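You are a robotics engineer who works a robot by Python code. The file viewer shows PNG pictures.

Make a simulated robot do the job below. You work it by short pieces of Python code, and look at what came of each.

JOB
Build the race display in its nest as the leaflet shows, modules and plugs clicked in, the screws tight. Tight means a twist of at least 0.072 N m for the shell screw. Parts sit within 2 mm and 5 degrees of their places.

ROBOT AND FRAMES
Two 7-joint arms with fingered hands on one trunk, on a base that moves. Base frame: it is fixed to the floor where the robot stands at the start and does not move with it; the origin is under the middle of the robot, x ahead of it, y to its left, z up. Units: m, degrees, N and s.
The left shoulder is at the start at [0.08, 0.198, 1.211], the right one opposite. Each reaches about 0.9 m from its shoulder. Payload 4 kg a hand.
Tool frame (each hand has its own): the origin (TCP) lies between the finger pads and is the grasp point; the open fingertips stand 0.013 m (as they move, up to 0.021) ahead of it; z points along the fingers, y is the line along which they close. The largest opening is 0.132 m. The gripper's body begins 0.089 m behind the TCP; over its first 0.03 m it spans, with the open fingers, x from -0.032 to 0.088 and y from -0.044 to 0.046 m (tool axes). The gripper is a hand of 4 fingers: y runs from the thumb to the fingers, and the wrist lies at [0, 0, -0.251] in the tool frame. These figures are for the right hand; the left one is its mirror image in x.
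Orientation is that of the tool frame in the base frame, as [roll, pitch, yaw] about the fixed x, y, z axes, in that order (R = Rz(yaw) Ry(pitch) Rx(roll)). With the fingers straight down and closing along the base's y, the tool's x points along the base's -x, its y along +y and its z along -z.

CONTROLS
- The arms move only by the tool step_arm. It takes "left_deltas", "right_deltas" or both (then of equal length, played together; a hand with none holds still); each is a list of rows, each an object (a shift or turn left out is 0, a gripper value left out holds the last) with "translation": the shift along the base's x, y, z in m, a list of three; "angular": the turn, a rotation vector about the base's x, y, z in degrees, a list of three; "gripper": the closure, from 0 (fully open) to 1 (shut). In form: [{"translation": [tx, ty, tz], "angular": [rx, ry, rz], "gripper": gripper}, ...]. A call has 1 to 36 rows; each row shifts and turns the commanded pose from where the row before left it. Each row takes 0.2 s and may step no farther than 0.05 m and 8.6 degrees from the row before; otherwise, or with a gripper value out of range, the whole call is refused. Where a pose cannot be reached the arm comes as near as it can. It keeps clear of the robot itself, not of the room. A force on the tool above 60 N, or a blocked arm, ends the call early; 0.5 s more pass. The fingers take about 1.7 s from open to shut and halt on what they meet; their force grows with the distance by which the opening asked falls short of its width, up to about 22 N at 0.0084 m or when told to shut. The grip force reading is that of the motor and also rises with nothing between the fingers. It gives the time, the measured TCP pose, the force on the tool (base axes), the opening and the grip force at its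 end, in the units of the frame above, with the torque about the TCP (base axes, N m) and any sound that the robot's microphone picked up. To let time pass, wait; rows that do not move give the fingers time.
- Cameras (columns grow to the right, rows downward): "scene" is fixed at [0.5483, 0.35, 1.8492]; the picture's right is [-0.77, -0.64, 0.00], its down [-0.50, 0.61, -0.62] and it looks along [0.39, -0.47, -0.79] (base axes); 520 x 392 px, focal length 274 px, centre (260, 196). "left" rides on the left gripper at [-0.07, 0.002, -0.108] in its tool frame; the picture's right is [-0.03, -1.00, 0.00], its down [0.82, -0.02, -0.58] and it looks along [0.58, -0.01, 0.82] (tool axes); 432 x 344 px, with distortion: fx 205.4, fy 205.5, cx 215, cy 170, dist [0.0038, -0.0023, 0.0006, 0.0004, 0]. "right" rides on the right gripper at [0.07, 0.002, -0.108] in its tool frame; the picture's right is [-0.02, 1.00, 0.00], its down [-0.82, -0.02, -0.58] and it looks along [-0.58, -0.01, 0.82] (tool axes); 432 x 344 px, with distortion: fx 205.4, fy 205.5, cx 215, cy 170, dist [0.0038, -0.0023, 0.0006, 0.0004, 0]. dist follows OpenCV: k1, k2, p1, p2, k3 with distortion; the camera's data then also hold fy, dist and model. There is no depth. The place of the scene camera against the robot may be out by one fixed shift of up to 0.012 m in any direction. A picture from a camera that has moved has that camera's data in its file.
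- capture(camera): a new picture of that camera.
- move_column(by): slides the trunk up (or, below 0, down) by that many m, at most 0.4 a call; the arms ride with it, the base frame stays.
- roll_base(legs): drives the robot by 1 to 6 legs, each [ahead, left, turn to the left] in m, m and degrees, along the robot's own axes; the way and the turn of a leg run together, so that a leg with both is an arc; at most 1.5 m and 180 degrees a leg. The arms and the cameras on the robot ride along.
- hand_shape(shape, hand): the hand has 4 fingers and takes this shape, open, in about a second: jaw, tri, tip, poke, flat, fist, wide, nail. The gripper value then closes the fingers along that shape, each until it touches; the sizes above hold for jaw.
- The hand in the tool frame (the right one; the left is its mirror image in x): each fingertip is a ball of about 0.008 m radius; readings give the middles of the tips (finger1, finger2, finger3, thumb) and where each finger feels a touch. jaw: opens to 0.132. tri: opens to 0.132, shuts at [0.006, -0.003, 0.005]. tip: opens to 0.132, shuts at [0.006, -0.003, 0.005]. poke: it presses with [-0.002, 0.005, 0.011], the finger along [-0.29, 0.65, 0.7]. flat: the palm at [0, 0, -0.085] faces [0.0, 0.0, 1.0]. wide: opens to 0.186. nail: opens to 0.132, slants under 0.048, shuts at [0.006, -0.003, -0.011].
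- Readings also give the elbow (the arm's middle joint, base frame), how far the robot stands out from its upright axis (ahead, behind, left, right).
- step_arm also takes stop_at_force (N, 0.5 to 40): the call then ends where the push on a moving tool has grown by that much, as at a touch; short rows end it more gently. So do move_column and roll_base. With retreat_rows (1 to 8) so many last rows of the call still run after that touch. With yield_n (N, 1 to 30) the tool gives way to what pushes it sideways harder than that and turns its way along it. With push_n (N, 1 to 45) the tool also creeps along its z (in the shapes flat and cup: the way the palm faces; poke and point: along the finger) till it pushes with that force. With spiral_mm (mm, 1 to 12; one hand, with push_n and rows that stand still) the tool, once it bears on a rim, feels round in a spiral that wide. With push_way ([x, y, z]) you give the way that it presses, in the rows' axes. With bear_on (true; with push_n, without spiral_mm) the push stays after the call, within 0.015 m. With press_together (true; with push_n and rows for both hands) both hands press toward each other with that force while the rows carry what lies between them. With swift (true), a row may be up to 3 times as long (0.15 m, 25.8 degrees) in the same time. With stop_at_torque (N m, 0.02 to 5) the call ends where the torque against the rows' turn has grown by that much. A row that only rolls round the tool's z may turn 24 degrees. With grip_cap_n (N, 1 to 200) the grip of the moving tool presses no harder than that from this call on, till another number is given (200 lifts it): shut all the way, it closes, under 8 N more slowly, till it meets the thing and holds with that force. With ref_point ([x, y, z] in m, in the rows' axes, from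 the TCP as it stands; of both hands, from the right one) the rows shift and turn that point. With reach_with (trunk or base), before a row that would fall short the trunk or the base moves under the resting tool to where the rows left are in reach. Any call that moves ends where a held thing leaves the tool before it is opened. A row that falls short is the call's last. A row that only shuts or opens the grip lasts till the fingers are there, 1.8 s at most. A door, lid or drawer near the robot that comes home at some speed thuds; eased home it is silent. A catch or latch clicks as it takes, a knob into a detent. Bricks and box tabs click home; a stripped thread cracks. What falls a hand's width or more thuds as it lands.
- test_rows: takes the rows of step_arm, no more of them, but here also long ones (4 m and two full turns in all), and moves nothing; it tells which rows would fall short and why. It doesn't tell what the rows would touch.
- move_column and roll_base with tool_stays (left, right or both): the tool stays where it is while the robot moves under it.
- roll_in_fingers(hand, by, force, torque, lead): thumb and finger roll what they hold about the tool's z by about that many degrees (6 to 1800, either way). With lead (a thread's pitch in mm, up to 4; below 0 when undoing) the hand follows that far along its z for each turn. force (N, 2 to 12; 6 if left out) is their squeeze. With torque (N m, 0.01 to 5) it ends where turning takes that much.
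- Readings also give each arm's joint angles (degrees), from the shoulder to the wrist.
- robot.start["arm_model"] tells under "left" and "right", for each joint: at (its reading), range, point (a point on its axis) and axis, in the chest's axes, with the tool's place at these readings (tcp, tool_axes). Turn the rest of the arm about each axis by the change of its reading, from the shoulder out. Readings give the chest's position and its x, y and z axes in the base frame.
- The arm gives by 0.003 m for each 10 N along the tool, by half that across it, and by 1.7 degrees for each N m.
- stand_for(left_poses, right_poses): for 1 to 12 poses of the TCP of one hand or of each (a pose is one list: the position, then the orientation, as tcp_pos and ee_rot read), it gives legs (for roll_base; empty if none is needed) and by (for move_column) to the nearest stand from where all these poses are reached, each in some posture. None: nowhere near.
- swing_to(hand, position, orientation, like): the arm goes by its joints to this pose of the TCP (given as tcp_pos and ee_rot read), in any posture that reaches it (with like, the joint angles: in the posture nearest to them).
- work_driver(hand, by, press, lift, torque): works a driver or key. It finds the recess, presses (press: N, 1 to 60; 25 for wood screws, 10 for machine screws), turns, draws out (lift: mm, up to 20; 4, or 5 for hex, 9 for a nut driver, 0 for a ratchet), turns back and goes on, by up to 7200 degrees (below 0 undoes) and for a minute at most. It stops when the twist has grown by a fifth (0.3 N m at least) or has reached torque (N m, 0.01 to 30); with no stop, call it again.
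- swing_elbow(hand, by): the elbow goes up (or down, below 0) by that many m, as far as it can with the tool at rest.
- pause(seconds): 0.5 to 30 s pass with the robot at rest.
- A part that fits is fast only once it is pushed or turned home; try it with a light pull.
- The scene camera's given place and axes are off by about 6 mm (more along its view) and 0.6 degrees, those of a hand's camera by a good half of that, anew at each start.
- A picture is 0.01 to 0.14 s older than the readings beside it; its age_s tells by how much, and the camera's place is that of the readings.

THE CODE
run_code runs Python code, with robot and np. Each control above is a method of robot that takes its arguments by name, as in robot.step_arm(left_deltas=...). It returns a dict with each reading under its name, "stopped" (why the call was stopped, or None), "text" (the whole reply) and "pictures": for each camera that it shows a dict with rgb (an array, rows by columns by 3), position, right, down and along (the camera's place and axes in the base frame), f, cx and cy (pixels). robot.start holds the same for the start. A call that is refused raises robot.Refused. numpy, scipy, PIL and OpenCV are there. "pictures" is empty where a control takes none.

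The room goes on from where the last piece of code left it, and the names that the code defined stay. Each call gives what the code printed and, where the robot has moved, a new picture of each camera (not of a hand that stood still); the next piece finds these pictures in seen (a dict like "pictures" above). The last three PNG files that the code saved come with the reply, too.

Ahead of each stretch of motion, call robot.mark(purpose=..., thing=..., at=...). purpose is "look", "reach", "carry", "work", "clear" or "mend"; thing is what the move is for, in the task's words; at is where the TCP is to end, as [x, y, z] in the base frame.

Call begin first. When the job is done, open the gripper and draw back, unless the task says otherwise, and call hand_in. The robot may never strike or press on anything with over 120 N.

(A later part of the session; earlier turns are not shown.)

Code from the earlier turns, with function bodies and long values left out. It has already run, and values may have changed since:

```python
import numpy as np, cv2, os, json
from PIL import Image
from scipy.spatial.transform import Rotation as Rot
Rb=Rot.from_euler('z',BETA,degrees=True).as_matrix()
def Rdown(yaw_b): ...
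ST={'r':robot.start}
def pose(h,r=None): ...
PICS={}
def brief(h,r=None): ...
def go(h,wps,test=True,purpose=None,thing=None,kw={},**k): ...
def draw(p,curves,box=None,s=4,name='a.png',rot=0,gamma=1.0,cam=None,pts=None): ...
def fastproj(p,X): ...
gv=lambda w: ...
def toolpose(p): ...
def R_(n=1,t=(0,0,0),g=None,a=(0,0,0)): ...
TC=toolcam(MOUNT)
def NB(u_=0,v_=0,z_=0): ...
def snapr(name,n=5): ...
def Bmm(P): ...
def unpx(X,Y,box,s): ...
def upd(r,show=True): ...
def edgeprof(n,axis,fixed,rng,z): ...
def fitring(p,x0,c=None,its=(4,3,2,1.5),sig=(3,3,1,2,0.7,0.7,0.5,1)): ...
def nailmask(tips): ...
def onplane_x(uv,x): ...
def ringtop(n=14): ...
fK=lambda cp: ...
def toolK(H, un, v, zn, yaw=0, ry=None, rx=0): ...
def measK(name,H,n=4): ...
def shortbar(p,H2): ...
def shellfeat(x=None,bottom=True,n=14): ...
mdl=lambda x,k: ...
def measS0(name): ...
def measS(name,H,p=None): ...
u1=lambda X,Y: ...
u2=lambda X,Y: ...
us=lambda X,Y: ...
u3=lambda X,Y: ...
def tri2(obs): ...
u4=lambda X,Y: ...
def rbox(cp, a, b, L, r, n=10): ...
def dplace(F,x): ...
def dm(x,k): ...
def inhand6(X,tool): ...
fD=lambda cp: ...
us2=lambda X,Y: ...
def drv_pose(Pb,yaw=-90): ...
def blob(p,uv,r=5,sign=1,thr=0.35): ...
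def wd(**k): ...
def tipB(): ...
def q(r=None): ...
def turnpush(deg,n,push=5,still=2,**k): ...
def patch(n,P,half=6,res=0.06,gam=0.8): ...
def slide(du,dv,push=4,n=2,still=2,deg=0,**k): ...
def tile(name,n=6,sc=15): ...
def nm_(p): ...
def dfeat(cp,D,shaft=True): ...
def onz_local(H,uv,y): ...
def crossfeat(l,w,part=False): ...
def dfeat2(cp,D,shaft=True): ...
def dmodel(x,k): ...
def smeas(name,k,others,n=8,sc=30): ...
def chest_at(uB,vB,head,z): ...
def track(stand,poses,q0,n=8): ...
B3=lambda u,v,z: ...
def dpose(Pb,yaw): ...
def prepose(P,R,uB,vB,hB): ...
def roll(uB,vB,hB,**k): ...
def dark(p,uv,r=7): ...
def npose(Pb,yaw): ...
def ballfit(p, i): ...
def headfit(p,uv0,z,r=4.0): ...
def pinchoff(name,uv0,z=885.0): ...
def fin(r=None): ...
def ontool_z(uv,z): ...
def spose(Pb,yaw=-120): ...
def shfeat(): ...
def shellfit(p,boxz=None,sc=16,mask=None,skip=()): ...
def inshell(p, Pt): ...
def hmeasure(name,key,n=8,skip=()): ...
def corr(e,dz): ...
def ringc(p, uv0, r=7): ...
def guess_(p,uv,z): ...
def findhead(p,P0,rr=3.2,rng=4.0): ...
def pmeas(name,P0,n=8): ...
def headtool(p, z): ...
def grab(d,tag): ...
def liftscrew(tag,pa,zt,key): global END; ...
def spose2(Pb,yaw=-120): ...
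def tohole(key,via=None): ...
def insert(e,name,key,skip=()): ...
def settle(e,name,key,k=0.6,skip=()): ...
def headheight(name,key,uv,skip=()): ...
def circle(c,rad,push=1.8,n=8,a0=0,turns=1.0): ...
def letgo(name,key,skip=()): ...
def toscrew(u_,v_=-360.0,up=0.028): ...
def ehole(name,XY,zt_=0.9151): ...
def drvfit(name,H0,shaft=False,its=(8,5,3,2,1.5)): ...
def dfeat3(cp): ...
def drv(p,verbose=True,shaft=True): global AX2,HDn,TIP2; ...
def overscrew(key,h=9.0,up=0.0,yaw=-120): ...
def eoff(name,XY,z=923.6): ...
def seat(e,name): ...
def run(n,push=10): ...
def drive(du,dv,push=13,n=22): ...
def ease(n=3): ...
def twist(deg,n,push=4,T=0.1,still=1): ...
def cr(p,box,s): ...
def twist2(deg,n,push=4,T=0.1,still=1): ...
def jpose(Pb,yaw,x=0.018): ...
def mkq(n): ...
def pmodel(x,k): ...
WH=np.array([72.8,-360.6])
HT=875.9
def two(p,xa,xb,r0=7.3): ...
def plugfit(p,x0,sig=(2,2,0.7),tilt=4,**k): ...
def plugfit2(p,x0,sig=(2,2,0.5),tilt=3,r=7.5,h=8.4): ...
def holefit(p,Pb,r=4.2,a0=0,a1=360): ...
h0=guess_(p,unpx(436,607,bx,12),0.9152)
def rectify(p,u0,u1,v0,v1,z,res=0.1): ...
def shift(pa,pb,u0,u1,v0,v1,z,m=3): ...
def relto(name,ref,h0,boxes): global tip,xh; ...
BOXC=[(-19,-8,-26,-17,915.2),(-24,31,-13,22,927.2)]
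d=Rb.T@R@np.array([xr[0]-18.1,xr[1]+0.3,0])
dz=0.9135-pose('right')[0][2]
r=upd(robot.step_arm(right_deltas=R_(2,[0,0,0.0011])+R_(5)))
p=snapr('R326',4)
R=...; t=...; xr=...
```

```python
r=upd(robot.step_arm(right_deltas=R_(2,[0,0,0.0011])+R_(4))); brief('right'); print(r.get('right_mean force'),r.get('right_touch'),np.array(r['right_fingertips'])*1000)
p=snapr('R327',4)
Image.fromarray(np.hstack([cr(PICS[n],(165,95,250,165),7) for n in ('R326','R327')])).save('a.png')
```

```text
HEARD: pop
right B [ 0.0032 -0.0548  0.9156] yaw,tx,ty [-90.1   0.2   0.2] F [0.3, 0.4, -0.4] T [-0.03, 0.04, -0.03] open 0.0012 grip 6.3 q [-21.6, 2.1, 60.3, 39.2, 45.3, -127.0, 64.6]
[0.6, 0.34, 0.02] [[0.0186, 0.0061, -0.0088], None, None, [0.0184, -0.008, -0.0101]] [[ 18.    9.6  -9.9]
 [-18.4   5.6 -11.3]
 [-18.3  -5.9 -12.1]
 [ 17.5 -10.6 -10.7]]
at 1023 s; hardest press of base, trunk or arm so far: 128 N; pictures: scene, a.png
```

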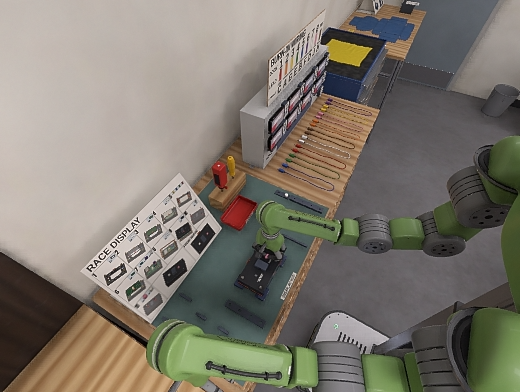

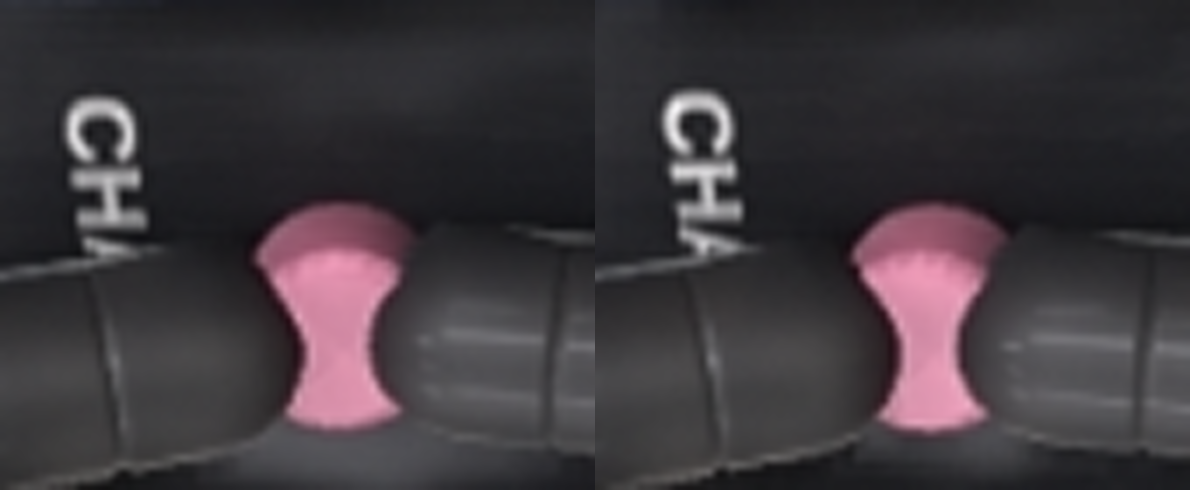

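```python
robot.mark(purpose='mend',thing='pink plug',at=[float(x) for x in pose('right')[0]-[0,0,0.004]])
r=upd(robot.step_arm(right_deltas=R_(2,[0,0,0.003]))); brief('right'); print(r.get('right_touch'),np.array(r['right_fingertips'])*1000)
xh=np.array([18.4,-0.3,-11.5])
e=relto('R328','R316',h0,BOXC)
Image.fromarray(np.hstack([cr(PICS[n],(165,95,250,165),7) for n in ('R318','R328')])).save('a.png')
```

```text
right B [ 0.0023 -0.0539  0.9197] yaw,tx,ty [-90.    0.2   0.2] F [-0.9, 0.3, -0.4] T [0.0, -0.01, 0.0] open 0.0012 grip 6.1 q [-21.6, 1.8, 61.3, 39.0, 45.9, -128.0, 65.3]
[[0.0181, 0.0055, -0.0088], None, None, [0.0179, -0.0089, -0.0082]] [[ 18.    9.6  -9.9]
 [-18.4   5.6 -11.3]
 [-18.3  -5.9 -12.1]
 [ 17.5 -10.6 -10.7]]
view 0 n 27 / 32 med px 0.15
plug [ 18.58  -0.08 -11.65   0.87   0.18] [0.37 0.34 0.43 2.89 2.84] head bottom [18.6   0.05 -3.25] stem tip [18.62  0.13  1.74]
  shift [-0.1 -1.2] score 0.99
  shift [-0.3 -1.4] score 0.99
stem rel [-0.88  0.51  3.69]
at 1024 s; hardest press of base, trunk or arm so far: 128 N; pictures: scene, right, a.png
```

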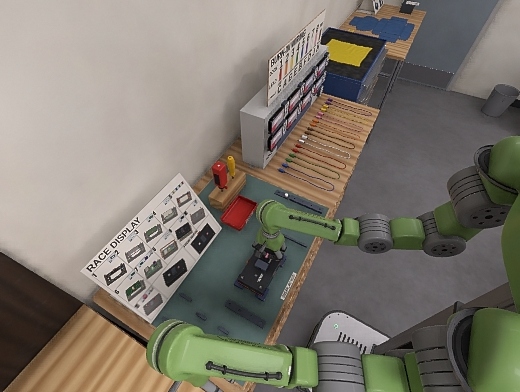

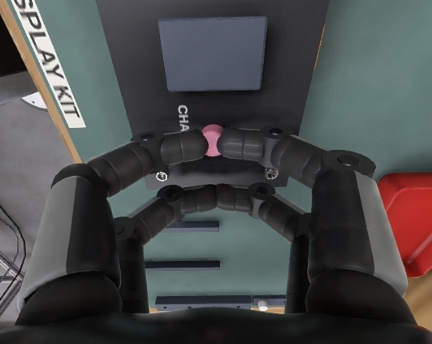

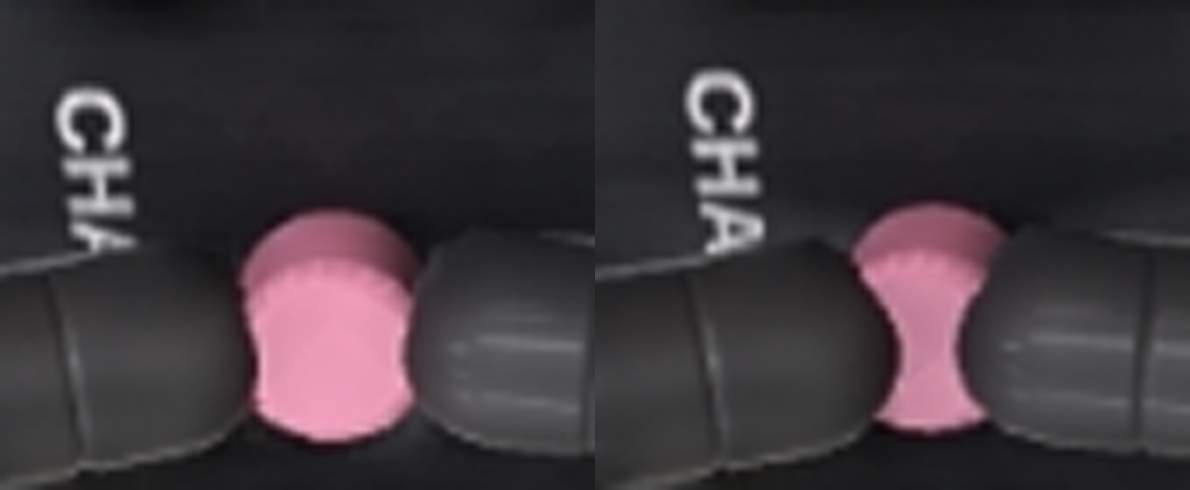

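```python
r=upd(robot.step_arm(right_deltas=R_(1,[0.0007,-0.0003,-0.002])+R_(1,[0,0,-0.0015])+R_(7),push_n=3)); brief('right'); print(r.get('right_mean force'),r.get('right_touch'))
e=relto('R329','R316',h0,BOXC)
Image.fromarray(np.hstack([cr(PICS[n],(165,95,250,165),7) for n in ('R325','R329')])).save('a.png')
```

```text
right B [ 0.0032 -0.0542  0.9152] yaw,tx,ty [-90.    0.3   0.2] F [-1.9, -2.0, 3.2] T [0.06, 0.02, -0.01] open 0.0013 grip 5.6 q [-21.5, 2.4, 60.2, 38.9, 45.2, -126.8, 64.4]
[-1.68, -0.96, 3.05] [[0.0197, 0.007, -0.0093], None, None, [0.0185, -0.0068, -0.0075]]
view 0 n 26 / 32 med px 0.08
plug [ 18.78   0.4  -11.61   0.67  -0.49] [0.37 0.34 0.43 2.9  2.82] head bottom [18.71  0.5  -3.21] stem tip [18.67  0.56  1.79]
  shift [ 0.4 -0.7] score 0.98
  shift [ 0.1 -0.8] score 0.98
stem rel [ 0.18  0.26 -1.46]
at 1026 s; hardest press of base, trunk or arm so far: 128 N; pictures: scene, right, a.png
```

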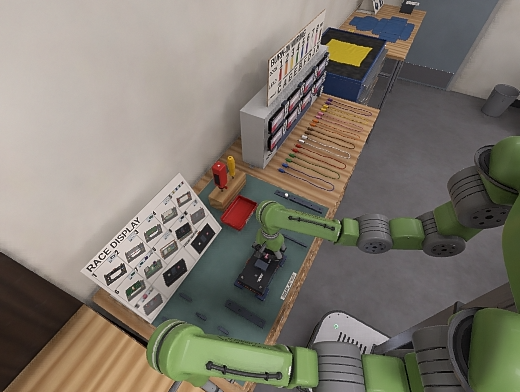

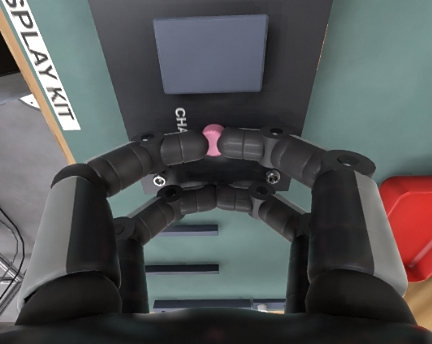

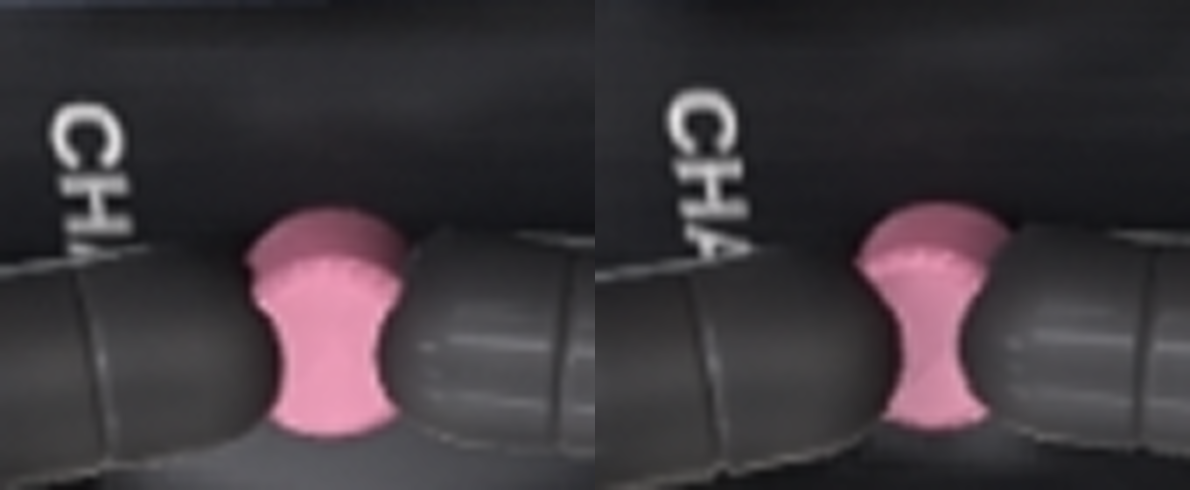

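```python
r=upd(robot.step_arm(right_deltas=R_(7),push_n=9)); brief('right'); print(r.get('right_mean force'),r.get('right_touch'),np.array(r['right_fingertips'])*1000)
e=relto('R330','R316',h0,BOXC)
Image.fromarray(np.hstack([cr(PICS[n],(165,95,250,165),7) for n in ('R325','R330')])).save('a.png')
```

```text
right B [ 0.0031 -0.0536  0.9142] yaw,tx,ty [-90.    0.3   0. ] F [-1.9, -0.2, 9.4] T [0.14, 0.09, 0.0] open 0.0022 grip 6.1 q [-21.3, 2.3, 59.7, 39.1, 45.0, -126.1, 63.8]
[-1.15, -0.41, 6.86] [[0.0181, 0.0073, -0.0094], None, None, [0.0174, -0.008, -0.0079]] [[ 18.    9.6  -9.9]
 [-18.4   5.6 -11.3]
 [-18.3  -5.9 -12.1]
 [ 17.9  -9.3 -12.7]]
view 0 n 26 / 32 med px 0.12
plug [ 18.49   0.54 -11.72   0.44   0.07] [0.36 0.34 0.44 2.88 2.83] head bottom [18.5   0.6  -3.32] stem tip [18.5   0.64  1.68]
  shift [ 1.  -0.6] score 0.97
  shift [ 0.8 -0.5] score 0.99
stem rel [ 0.4   0.35 -2.86]
at 1027 s; hardest press of base, trunk or arm so far: 128 N; pictures: scene, a.png
```

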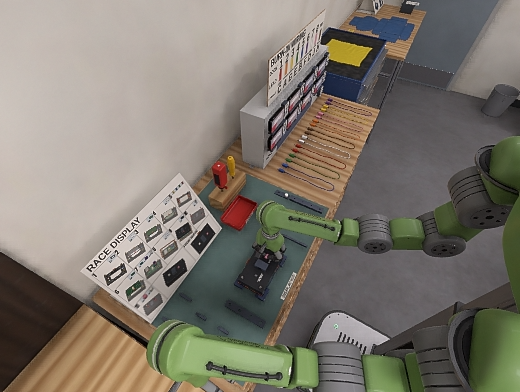

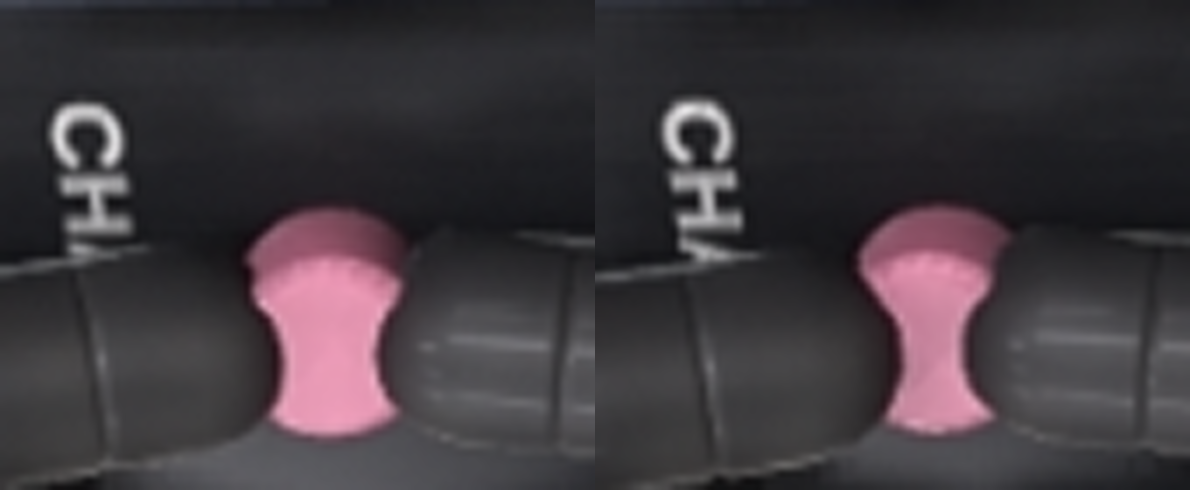

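```python
r=upd(robot.step_arm(right_deltas=R_(7),push_n=14)); brief('right'); print(r.get('right_mean force'),r.get('right_touch'),np.array(r['right_fingertips'])*1000)
e=relto('R331','R316',h0,BOXC)
Image.fromarray(np.hstack([cr(PICS[n],(165,95,250,165),7) for n in ('R325','R331')])).save('a.png')
```

```text
HEARD: snap
right B [ 0.0046 -0.053   0.9096] yaw,tx,ty [-90.1   0.4  -0.3] F [1.3, 0.5, 8.0] T [0.07, 0.05, -0.05] open 0.0027 grip 5.8 q [-21.4, 2.5, 59.1, 39.3, 44.3, -125.0, 63.4]
[-1.34, -1.29, 11.4] None [[ 17.6   9.  -11.2]
 [-18.1   5.  -13. ]
 [-18.5  -5.9 -13.4]
 [ 17.9  -9.3 -12.7]]
view 0 n 27 / 32 med px 0.39
plug [ 17.6   -0.64 -12.27  -0.28   0.68] [0.37 0.35 0.46 2.9  2.89] head bottom [17.7  -0.69 -3.87] stem tip [17.76 -0.71  1.13]
  shift [1.7 0.2] score 0.97
  shift [1.3 0.2] score 0.99
stem rel [ 0.18 -0.54 -5.76]
at 1031 s; hardest press of base, trunk or arm so far: 128 N; pictures: scene, a.png
```

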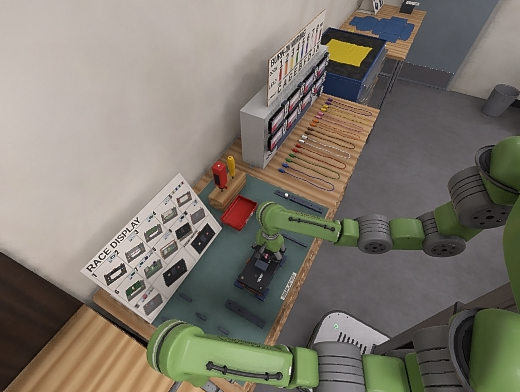

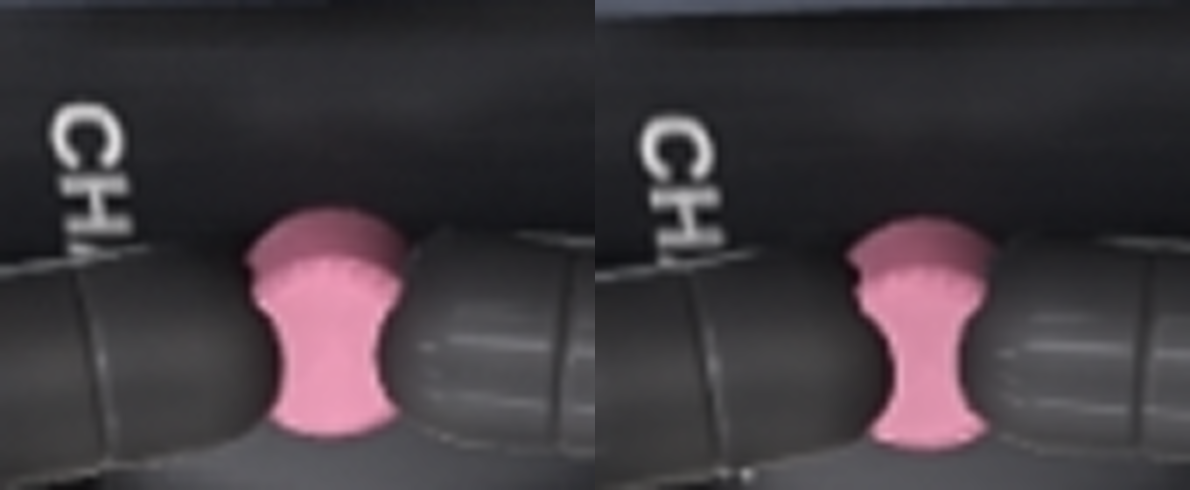

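```python
r=upd(robot.step_arm(right_deltas=R_(1,g=gv(0.020))+R_(3))); brief('right'); print(r.get('right_mean force'),np.array(r['right_fingertips'])*1000)
F=r['right_mean force'][2]
r=upd(robot.step_arm(right_deltas=R_(2,[0,0,F*0.00027])+R_(4))); brief('right'); print(r.get('right_mean force'))
p=snapr('R332',4); xr,tipr,F=plugfit2(p,np.array([18,-0.5,-11.5]),sig=(2,2,1.5)); t,R=toolpose(p); print('top',Bmm(t+R@xr[:3]/1000))
Image.fromarray(draw(p,[fastproj(TC,F[0])],(175,105,250,175),10,None,2,0.7)).save('a.png')
```

```text
right B [ 0.0036 -0.0538  0.9118] yaw,tx,ty [-90.1   0.6  -0.1] F [0.3, -0.1, 0.5] T [0.0, 0.01, 0.01] open 0.0206 grip 0.1 q [-21.3, 2.0, 59.8, 39.3, 44.8, -125.5, 63.6]
[-0.21, -0.06, 1.08] [[ 18.3  18.3 -11.1]
 [-18.4  17.8 -10.7]
 [-18.  -16.8 -10.7]
 [ 18.2 -18.  -11.4]]
right B [ 0.005  -0.053   0.9105] yaw,tx,ty [-90.1   0.4  -0. ] F [0.9, -0.6, 6.9] T [0.0, 0.05, 0.01] open 0.021 grip 0.1 q [-21.3, 2.7, 59.3, 38.8, 44.5, -125.3, 63.4]
[-0.19, -0.22, 10.91]
view 0 n 32 / 32 med px 0.13
plug [ 18.71  -0.97 -13.47  -0.01   0.16] [0.48 0.29 0.67 2.65 2.81] head bottom [18.73 -0.97 -5.07] stem tip [18.74 -0.97 -0.07]
top [  4.9568 -34.5425 924.4076]
at 1040 s; hardest press of base, trunk or arm so far: 128 N; pictures: scene, right, a.png
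```

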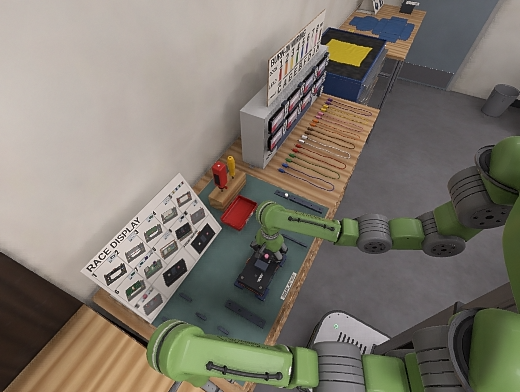

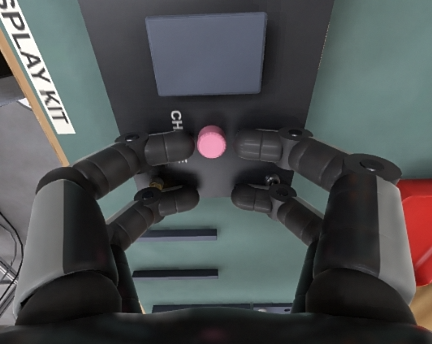

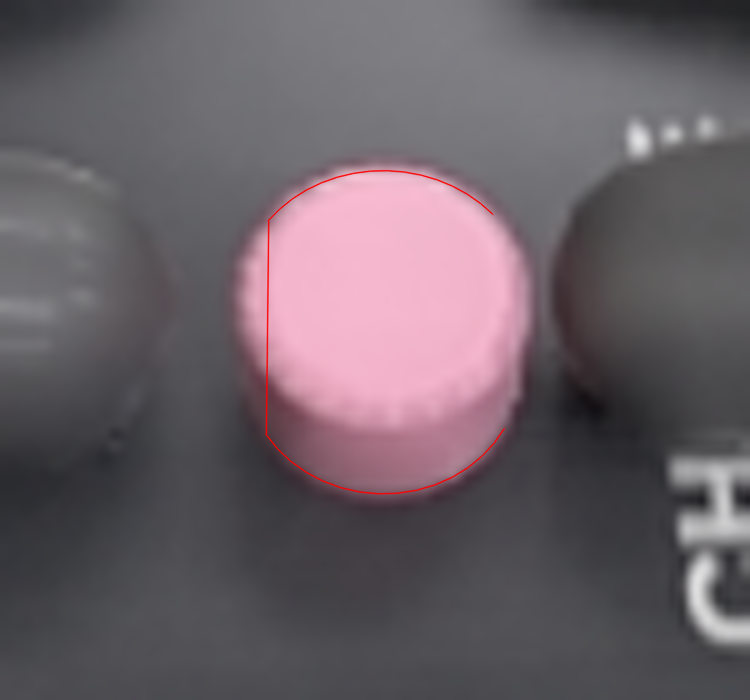

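```python
r=upd(robot.step_arm(right_deltas=R_(2,[-0.0002,0,0.0026])+R_(3))); brief('right'); print(r.get('right_mean force'))
```

```text
right B [ 0.0024 -0.0542  0.9115] yaw,tx,ty [-90.    0.4   0.3] F [0.7, 1.0, 2.6] T [0.0, 0.01, -0.03] open 0.0204 grip 0.1 q [-21.4, 2.2, 59.9, 38.8, 44.8, -125.9, 63.8]
[0.19, 0.28, 4.61]
at 1041 s; hardest press of base, trunk or arm so far: 128 N; pictures: scene
```

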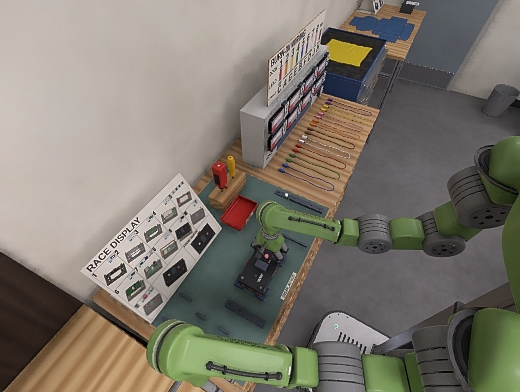

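```python
robot.mark(purpose='work',thing='pink plug',at=[float(x) for x in pose('right')[0]+[0,0,0.002]])
r=upd(robot.step_arm(right_deltas=R_(2,[0,0,0.0012])+R_(1,g=1.0)+R_(4),grip_cap_n=2)); brief('right'); print(r.get('right_mean force'),r.get('right_touch'),np.array(r['right_fingertips'])*1000)
p=snapr('R333',4)
Image.fromarray(cr(p,(165,95,250,165),7)).save('a.png')
```

```text
right B [ 0.0024 -0.0538  0.9119] yaw,tx,ty [-90.1   0.4   0.4] F [-1.3, -0.5, 1.1] T [-0.01, 0.03, 0.04] open 0.0041 grip 2.2 q [-21.4, 2.2, 60.1, 38.6, 45.0, -126.1, 64.0]
[-0.13, -0.04, 0.84] [[0.018, 0.0079, -0.0095], None, None, [0.0188, -0.0056, -0.0043]] [[ 17.5  10.8 -11.1]
 [-18.2   8.6 -10.4]
 [-18.1  -7.2 -11.2]
 [ 18.1 -11.1 -10.8]]
at 1043 s; hardest press of base, trunk or arm so far: 128 N; pictures: scene, right, a.png
```

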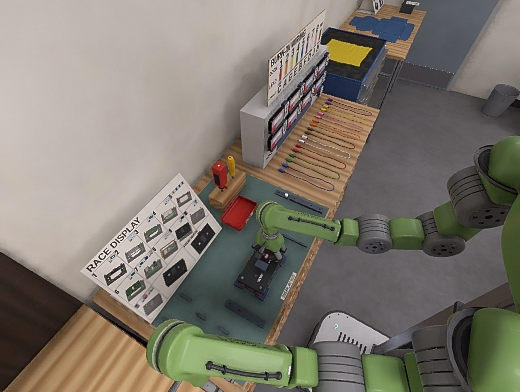

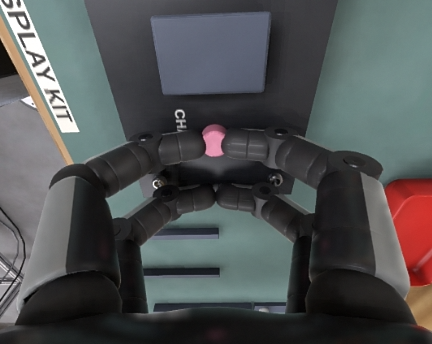

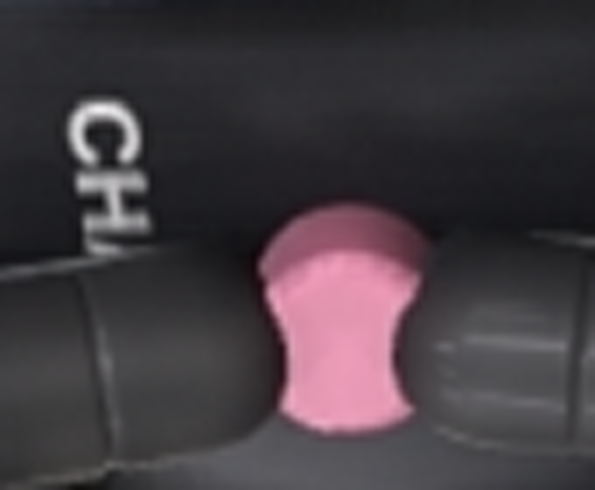

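```python
for i in range(3):
    r=upd(robot.step_arm(right_deltas=R_(1,[0,0,0.0009])+R_(5))); print(Bmm(pose('right')[0]).round(1),r.get('right_mean force'),r.get('right_touch'))
    if r['right_mean force'][2]<-0.6 or 'pop' in r['text']: break
p=snapr('R334',4)
Image.fromarray(np.hstack([cr(PICS[n],(165,95,250,165),7) for n in ('R333','R334')])).save('a.png')
```

```text
[  3.6 -53.1 913.4] [-0.27, -0.14, -1.43] [[0.0188, 0.0079, -0.0069], None, None, [0.0192, -0.0059, -0.0041]]
at 1044 s; hardest press of base, trunk or arm so far: 128 N; pictures: scene, a.png
```

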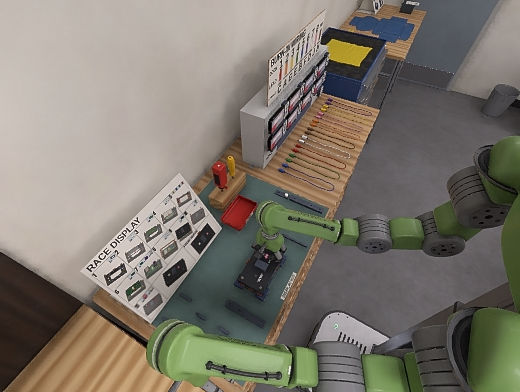

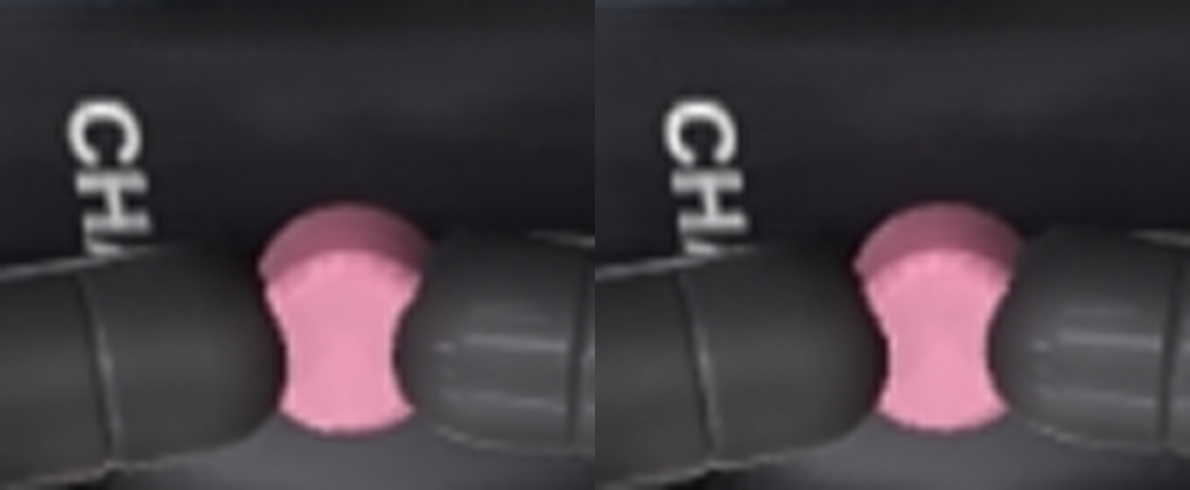

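```python
PINB=np.array([-0.018,-0.0003,-0.0025])
def bpose(Pb,yaw): R=Rdown(yaw); return np.array(Pb)-R@PINB,R
P,R=bpose(B3(*WH,HT+16),-160)
o=track((-0.5194,-0.0161,-2.1,1.3656),[(P,R),bpose(B3(*WH,HT),-160),bpose(NB(0,40,37.4+27),-90),bpose(NB(0,40,37.4),-90)],ST['r']['right_joint angles'])
t,R0_=pose('right')
robot.mark(purpose='clear',thing='pink plug',at=[float(x) for x in t+[0,0,0.03]])
r=upd(robot.step_arm(right_deltas=R_(1,[0,0,-0.0003],g=gv(0.024))+R_(1)+R_(1,[0,0,0.01])+R_(1,[0,0,0.02]),grip_cap_n=7))
p=snapr('R335',3)
t,R0_=pose('right')
robot.mark(purpose='reach',thing='white plug',at=[float(x) for x in bpose(B3(*WH,HT),-160)[0]])
Rm=Rot.from_matrix([R0_,R]).mean().as_matrix()
go('right',[(t+0.5*(P-t)*[1,1,0]+[0,0,0.005],Rm),(P+0.08*(t-P)*[1,1,0]+[0,0,0.025],R),(P,R)],vmax=0.2)
p=snapr('R336',5); print(p['tips']*1000)
```

```text
[  90. -355.  889.] err 0.0 q [  12.   28.   38.   22.   34. -108.   90.] rule -0.017 dist 0.597
   [  90. -355.  873.] err 0.0 q [  12.   30.   35.   22.   33. -104.   88.] rule -0.018 dist 0.603
   [  4.  63. 940.] err 0.0 q [ -34.   18.   52.   28.   42. -122.   74.] rule 0.028 dist 0.557
   [  4.  63. 913.] err 0.0 q [ -34.   18.   48.   29.   39. -117.   71.] rule 0.029 dist 0.566
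right B [ 0.0918 -0.3539  0.8901] yaw,tx,ty [-159.8   -0.2    0. ] F [-0.3, 0.2, -0.3] T [0.0, 0.01, 0.02] open 0.0231 grip 0.1 q [12.2, 28.6, 41.1, 20.0, 34.6, -108.7, 90.3]
  > right joints allow a turn about the tool's z of: [80.0, -270.0]
  > hardest press of base, trunk or arm so far: 128 N
  > stops so far: 3
[[ 18.6  20.2 -11.2]
 [-17.8  19.8 -11. ]
 [-18.8 -20.4 -10.7]
 [ 18.5 -20.3 -10.4]]
at 1050 s; hardest press of base, trunk or arm so far: 128 N; pictures: scene, right
```

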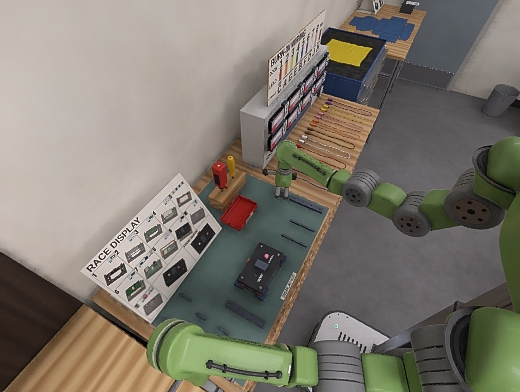

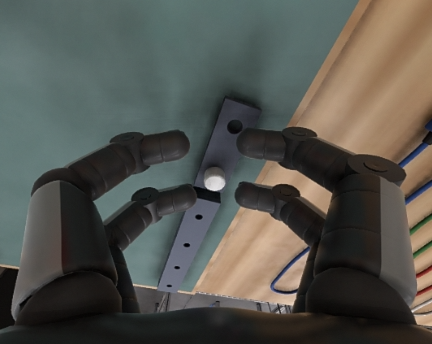

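```python
p=PICS['R336']; t,R=toolpose(p); x0=R.T@(B3(*WH,884.4)-t)*1000; print(x0)
xw,sd,F,o=plugfit(p,x0,sig=(3,3,0.5),tilt=0.01); print(xw.round(2),sd.round(2))
Image.fromarray(draw(p,[fastproj(TC,F[0])],(180,150,250,215),12,None,2,0.7)).save('a.png')
t,R=pose('right'); d=Rb.T@R@np.array([xw[0]+18.2,xw[1]+0.3,0]); dz=-(xw[2]+11.5-3.0)/1000; print(d,dz)
r=upd(robot.step_arm(right_deltas=R_(1,[d[0]*0.6e-3,d[1]*0.6e-3,dz*0.2])+R_(1,[d[0]*0.4e-3,d[1]*0.4e-3,dz*0.3])+R_(1,[0,0,dz*0.3])+R_(1,[0,0,dz*0.2]))); brief('right')
p=snapr('R337',5); t,R=toolpose(p); x0=R.T@(B3(*WH,884.4)-t)*1000; print(x0)
xw,sd,F,o=plugfit(p,np.array([-18.2,-0.3,x0[2]]),sig=(3,3,0.5),tilt=0.01); print(xw.round(2),sd.round(2))
Image.fromarray(draw(p,[fastproj(TC,F[0])],(180,160,250,225),12,None,2,0.7)).save('b.png')
```

```text
[-20.4972  -1.0067   5.9964]
view 0 n 44 / 44 med px 0.16
[-20.79  -0.57   5.92  -0.    -0.  ] [0.38 0.1  0.45 0.01 0.01]
[-2.5292 -0.6411  0.0036] -0.014420389300742577
right B [ 0.0889 -0.3539  0.8761] yaw,tx,ty [-159.8   -0.2    0.2] F [0.4, 0.2, -0.6] T [-0.01, 0.0, 0.0] open 0.0231 grip 0.0 q [12.4, 28.7, 39.0, 20.1, 33.5, -106.3, 89.0]
[-17.6357  -0.1976  -8.3804]
view 0 n 44 / 44 med px 0.21
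[-18.12   0.09  -8.61  -0.    -0.  ] [0.4  0.09 0.43 0.01 0.01]
at 1052 s; hardest press of base, trunk or arm so far: 128 N; pictures: scene, right, a.png, b.png
```

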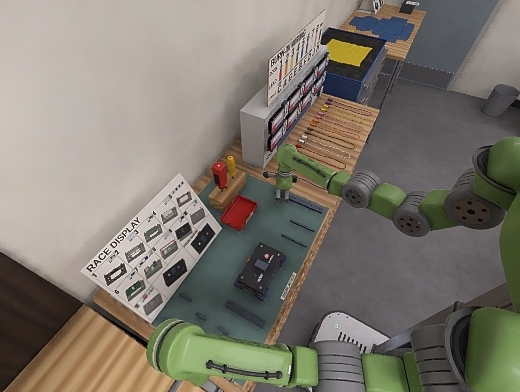

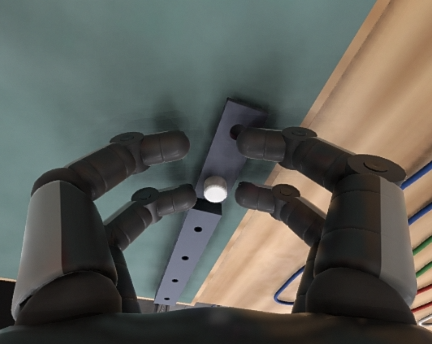

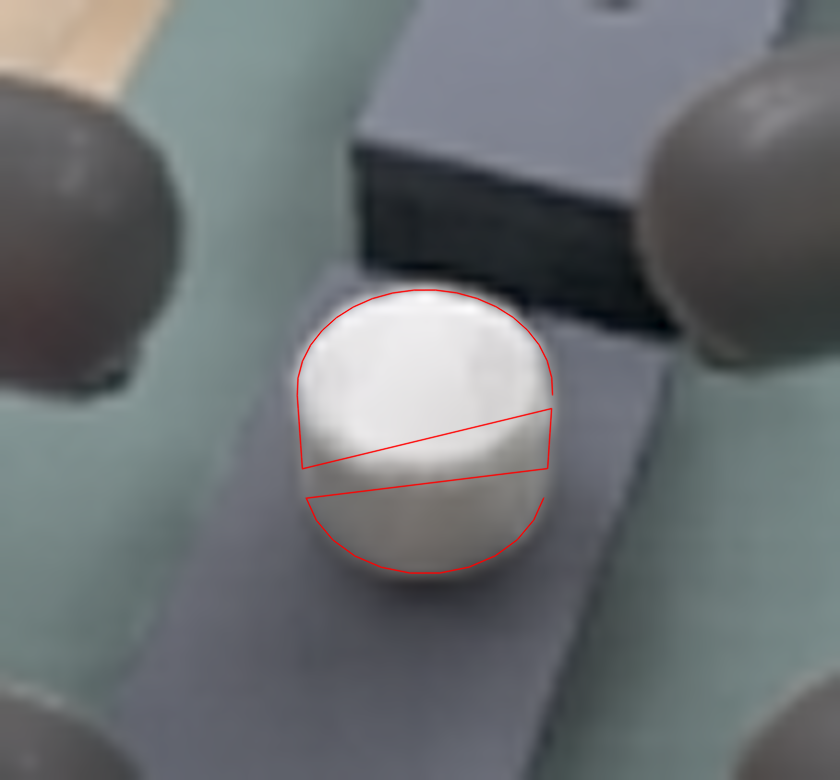

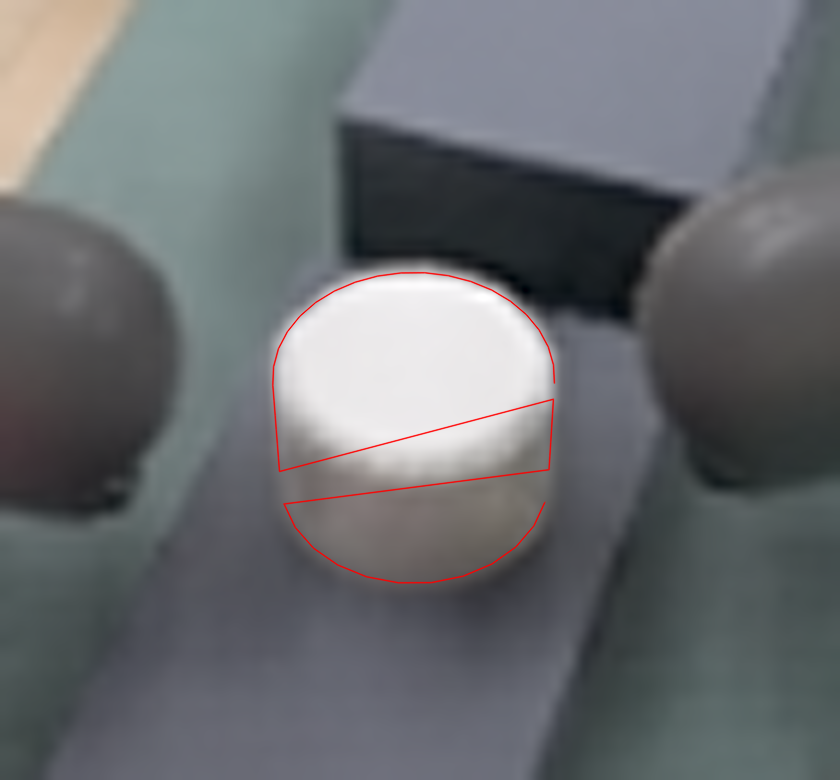

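```python
r=upd(robot.step_arm(right_deltas=R_(2,[0,0,-0.0013])+R_(3))); brief('right'); print(r.get('right_mean force'))
p=snapr('R338',4); xw,sd,F,o=plugfit(p,np.array([-18.2,0,-11.2]),sig=(0.4,3,1.5),tilt=0.01); print(xw.round(2),sd.round(2))
if xw[2]<-10.3 and r['right_mean force'][2]<2.5:
    r=upd(robot.step_arm(right_deltas=R_(1,g=1.0)+R_(2),grip_cap_n=7)); brief('right'); print(r.get('right_mean force'),r.get('right_touch'),np.array(r['right_fingertips'])*1000)
    p=snapr('R339',4)
Image.fromarray(cr(p,(165,150,265,225),9)).save('a.png')
```

```text
right B [ 0.0886 -0.354   0.8721] yaw,tx,ty [-159.8   -0.2    0.2] F [0.3, -0.1, -0.9] T [-0.01, -0.01, -0.02] open 0.0231 grip 0.1 q [12.3, 28.7, 38.7, 20.1, 33.3, -105.9, 88.9]
[0.26, 0.13, 0.3]
view 0 n 44 / 44 med px 0.26
[-18.02   0.78 -11.19  -0.    -0.  ] [0.35 0.1  0.4  0.01 0.01]
right B [ 0.0886 -0.3542  0.8719] yaw,tx,ty [-159.8   -0.2    0.2] F [-0.1, -0.7, 0.0] T [0.0, -0.03, 0.0] open 0.0027 grip 7.1 q [12.4, 28.7, 38.7, 20.1, 33.3, -105.9, 88.8]
[0.03, -0.59, 0.51] [None, [-0.0183, 0.0073, -0.0106], [-0.0191, -0.0081, -0.0119], None] [[ 18.    3.8 -11.4]
 [-18.4  12.4 -10.7]
 [-18.5 -13.9 -13.1]
 [ 18.4  -7.7 -10.9]]
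at 1055 s; hardest press of base, trunk or arm so far: 128 N; pictures: scene, right, a.png
```

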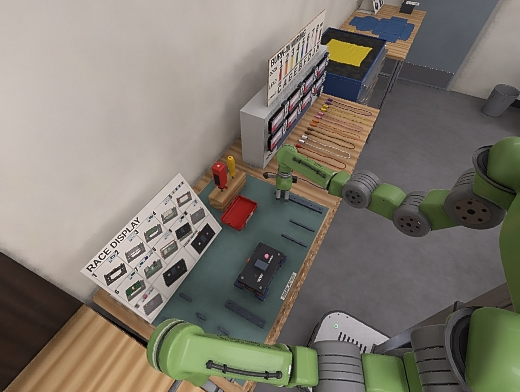

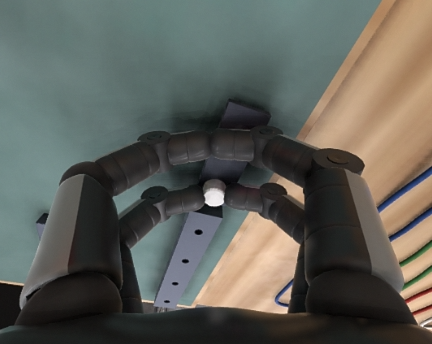

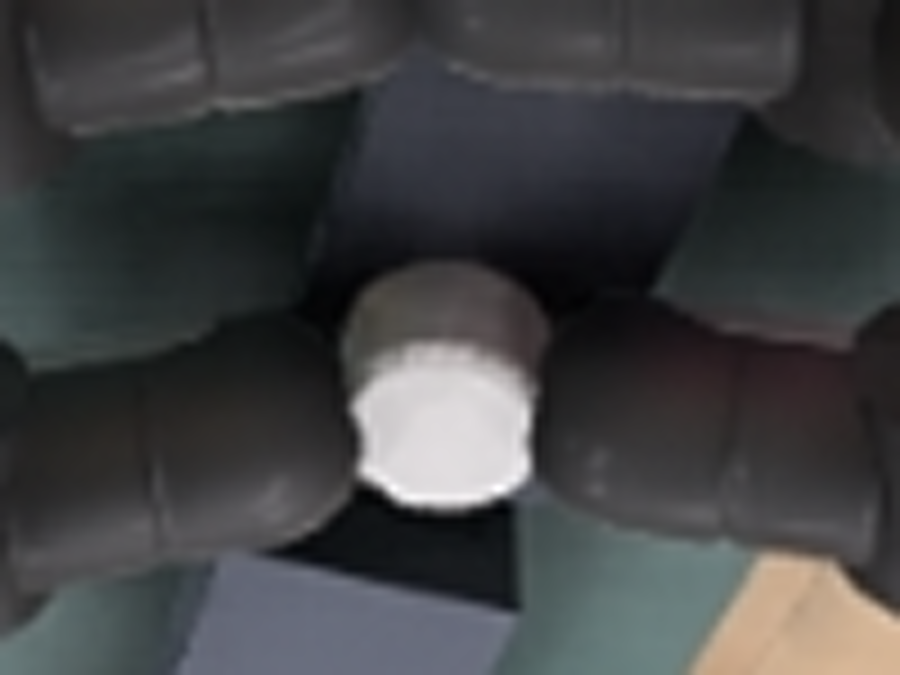

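```python
robot.mark(purpose='carry',thing='white plug',at=[float(x) for x in bpose(NB(0,40,37.4),-90)[0]])
r=upd(robot.step_arm(right_deltas=R_(2,[0,0,0.002])+R_(2,[0,0,0.004])+R_(1,[0,0,0.008]))); brief('right'); print(r.get('right_touch'),np.array(r['right_fingertips'])*1000)
p=snapr('R340',4)
xh,tip,F=plugfit2(p,np.array([-18.2,0,-11.3]))
Image.fromarray(draw(p,[fastproj(TC,F[0])],(180,150,250,220),12,None,2,0.7)).save('a.png')
```

```text
right B [ 0.0883 -0.3534  0.894 ] yaw,tx,ty [-159.8   -0.1    0.1] F [-1.0, 0.3, 0.0] T [0.0, -0.01, 0.03] open 0.0023 grip 7.6 q [12.4, 27.3, 43.0, 19.9, 35.1, -109.6, 90.6]
[None, [-0.0181, 0.0066, -0.0094], [-0.0186, -0.0081, -0.0119], None] [[ 18.    3.8 -11.4]
 [-18.4  12.4 -10.7]
 [-18.5 -13.9 -13.1]
 [ 18.4  -7.7 -10.9]]
view 0 n 32 / 32 med px 0.39
plug [-17.85  -0.71 -11.78  -0.27  -2.93] [0.44 0.32 0.47 2.92 2.79] head bottom [-18.28  -0.75  -3.39] stem tip [-18.54  -0.77   1.6 ]
at 1056 s; hardest press of base, trunk or arm so far: 128 N; pictures: scene, right, a.png
```

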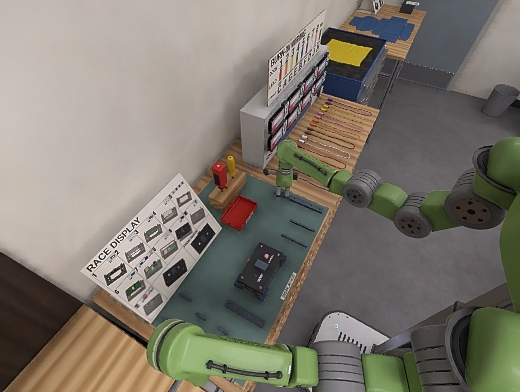

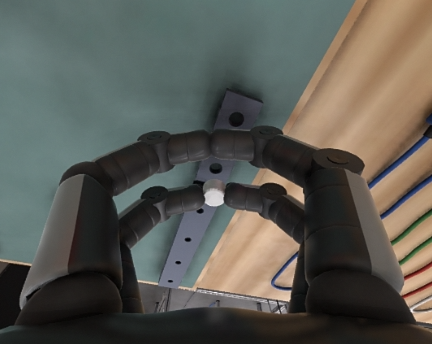

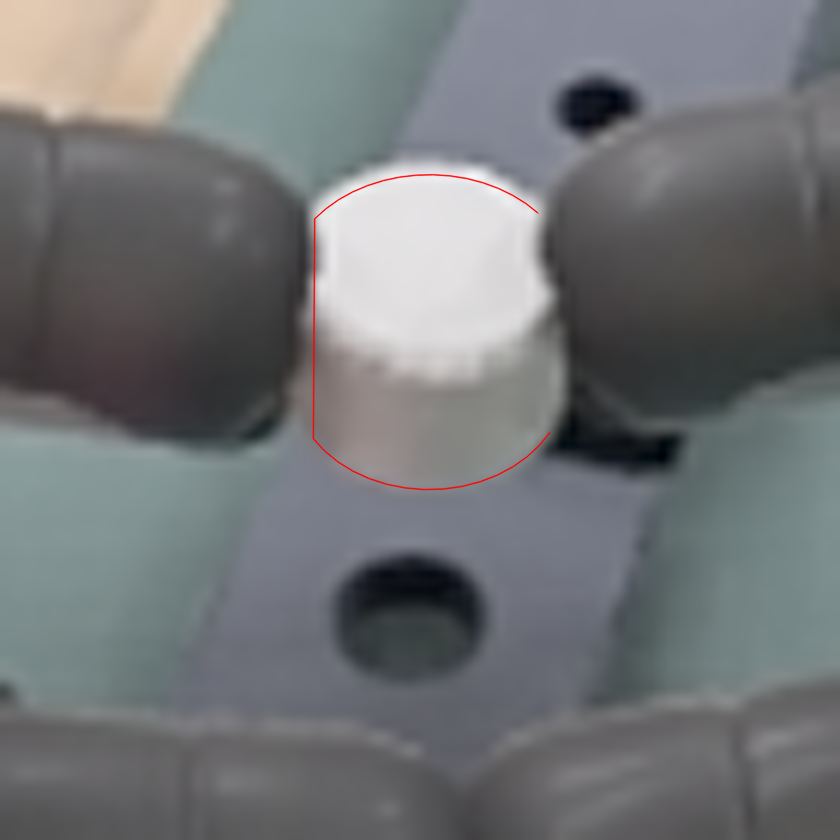

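```python
print('holder hole in tool frame',ontool_z(unpx(410,617,(180,150,250,220),12),-3.0+22.0))
t,R0_=pose('right')
P,R=bpose(NB(0,39.8,37.4+22),-90)
Rm=Rot.from_matrix([R0_,R0_,R0_,R]).mean().as_matrix()
Rm2=Rot.from_matrix([R0_,R,R,R,R,R]).mean().as_matrix()
go('right',[(t+0.2*(P-t)*[1,1,0]+[0,0,0.05],Rm),(P+0.3*(t-P)*[1,1,0]+[0,0,0.022],Rm2),(P+0.06*(t-P)*[1,1,0]+[0,0,0.014],R),(P,R)],vmax=0.2)
r=upd(robot.pause(seconds=0.5))
p=snapr('R341',5)
xh,tip,F=plugfit2(p,np.array([-18.2,-0.5,-11.5])); print(p['tips']*1000)
Image.fromarray(draw(p,[fastproj(TC,F[0])],(180,150,250,220),12,None,2,0.7)).save('a.png')
```

```text
holder hole in tool frame [-17.773    0.4176  19.    ]
right B [0.0049 0.061  0.9326] yaw,tx,ty [-90.1   0.    0. ] F [0.8, -0.2, -0.2] T [0.04, 0.01, 0.0] open 0.0023 grip 7.5 q [-33.4, 17.2, 57.4, 22.9, 41.0, -120.4, 72.4]
  > right_touch: [-, [-0.0175, 0.0061, -0.0112], [-0.0186, -0.0087, -0.0119], -]
  > right joints allow a turn about the tool's z of: [100.0, -260.0]
  > hardest press of base, trunk or arm so far: 128 N
  > stops so far: 3
view 0 n 32 / 32 med px 0.26
plug [-18.08  -0.68 -11.89  -0.11  -3.12] [0.44 0.32 0.45 2.9  2.61] head bottom [-18.53  -0.7   -3.5 ] stem tip [-18.8   -0.71   1.49]
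[[ 18.    3.8 -11.4]
 [-18.4  12.4 -10.7]
 [-18.5 -13.9 -13.1]
 [ 18.4  -7.7 -10.9]]
at 1061 s; hardest press of base, trunk or arm so far: 128 N; pictures: scene, right, a.png
```

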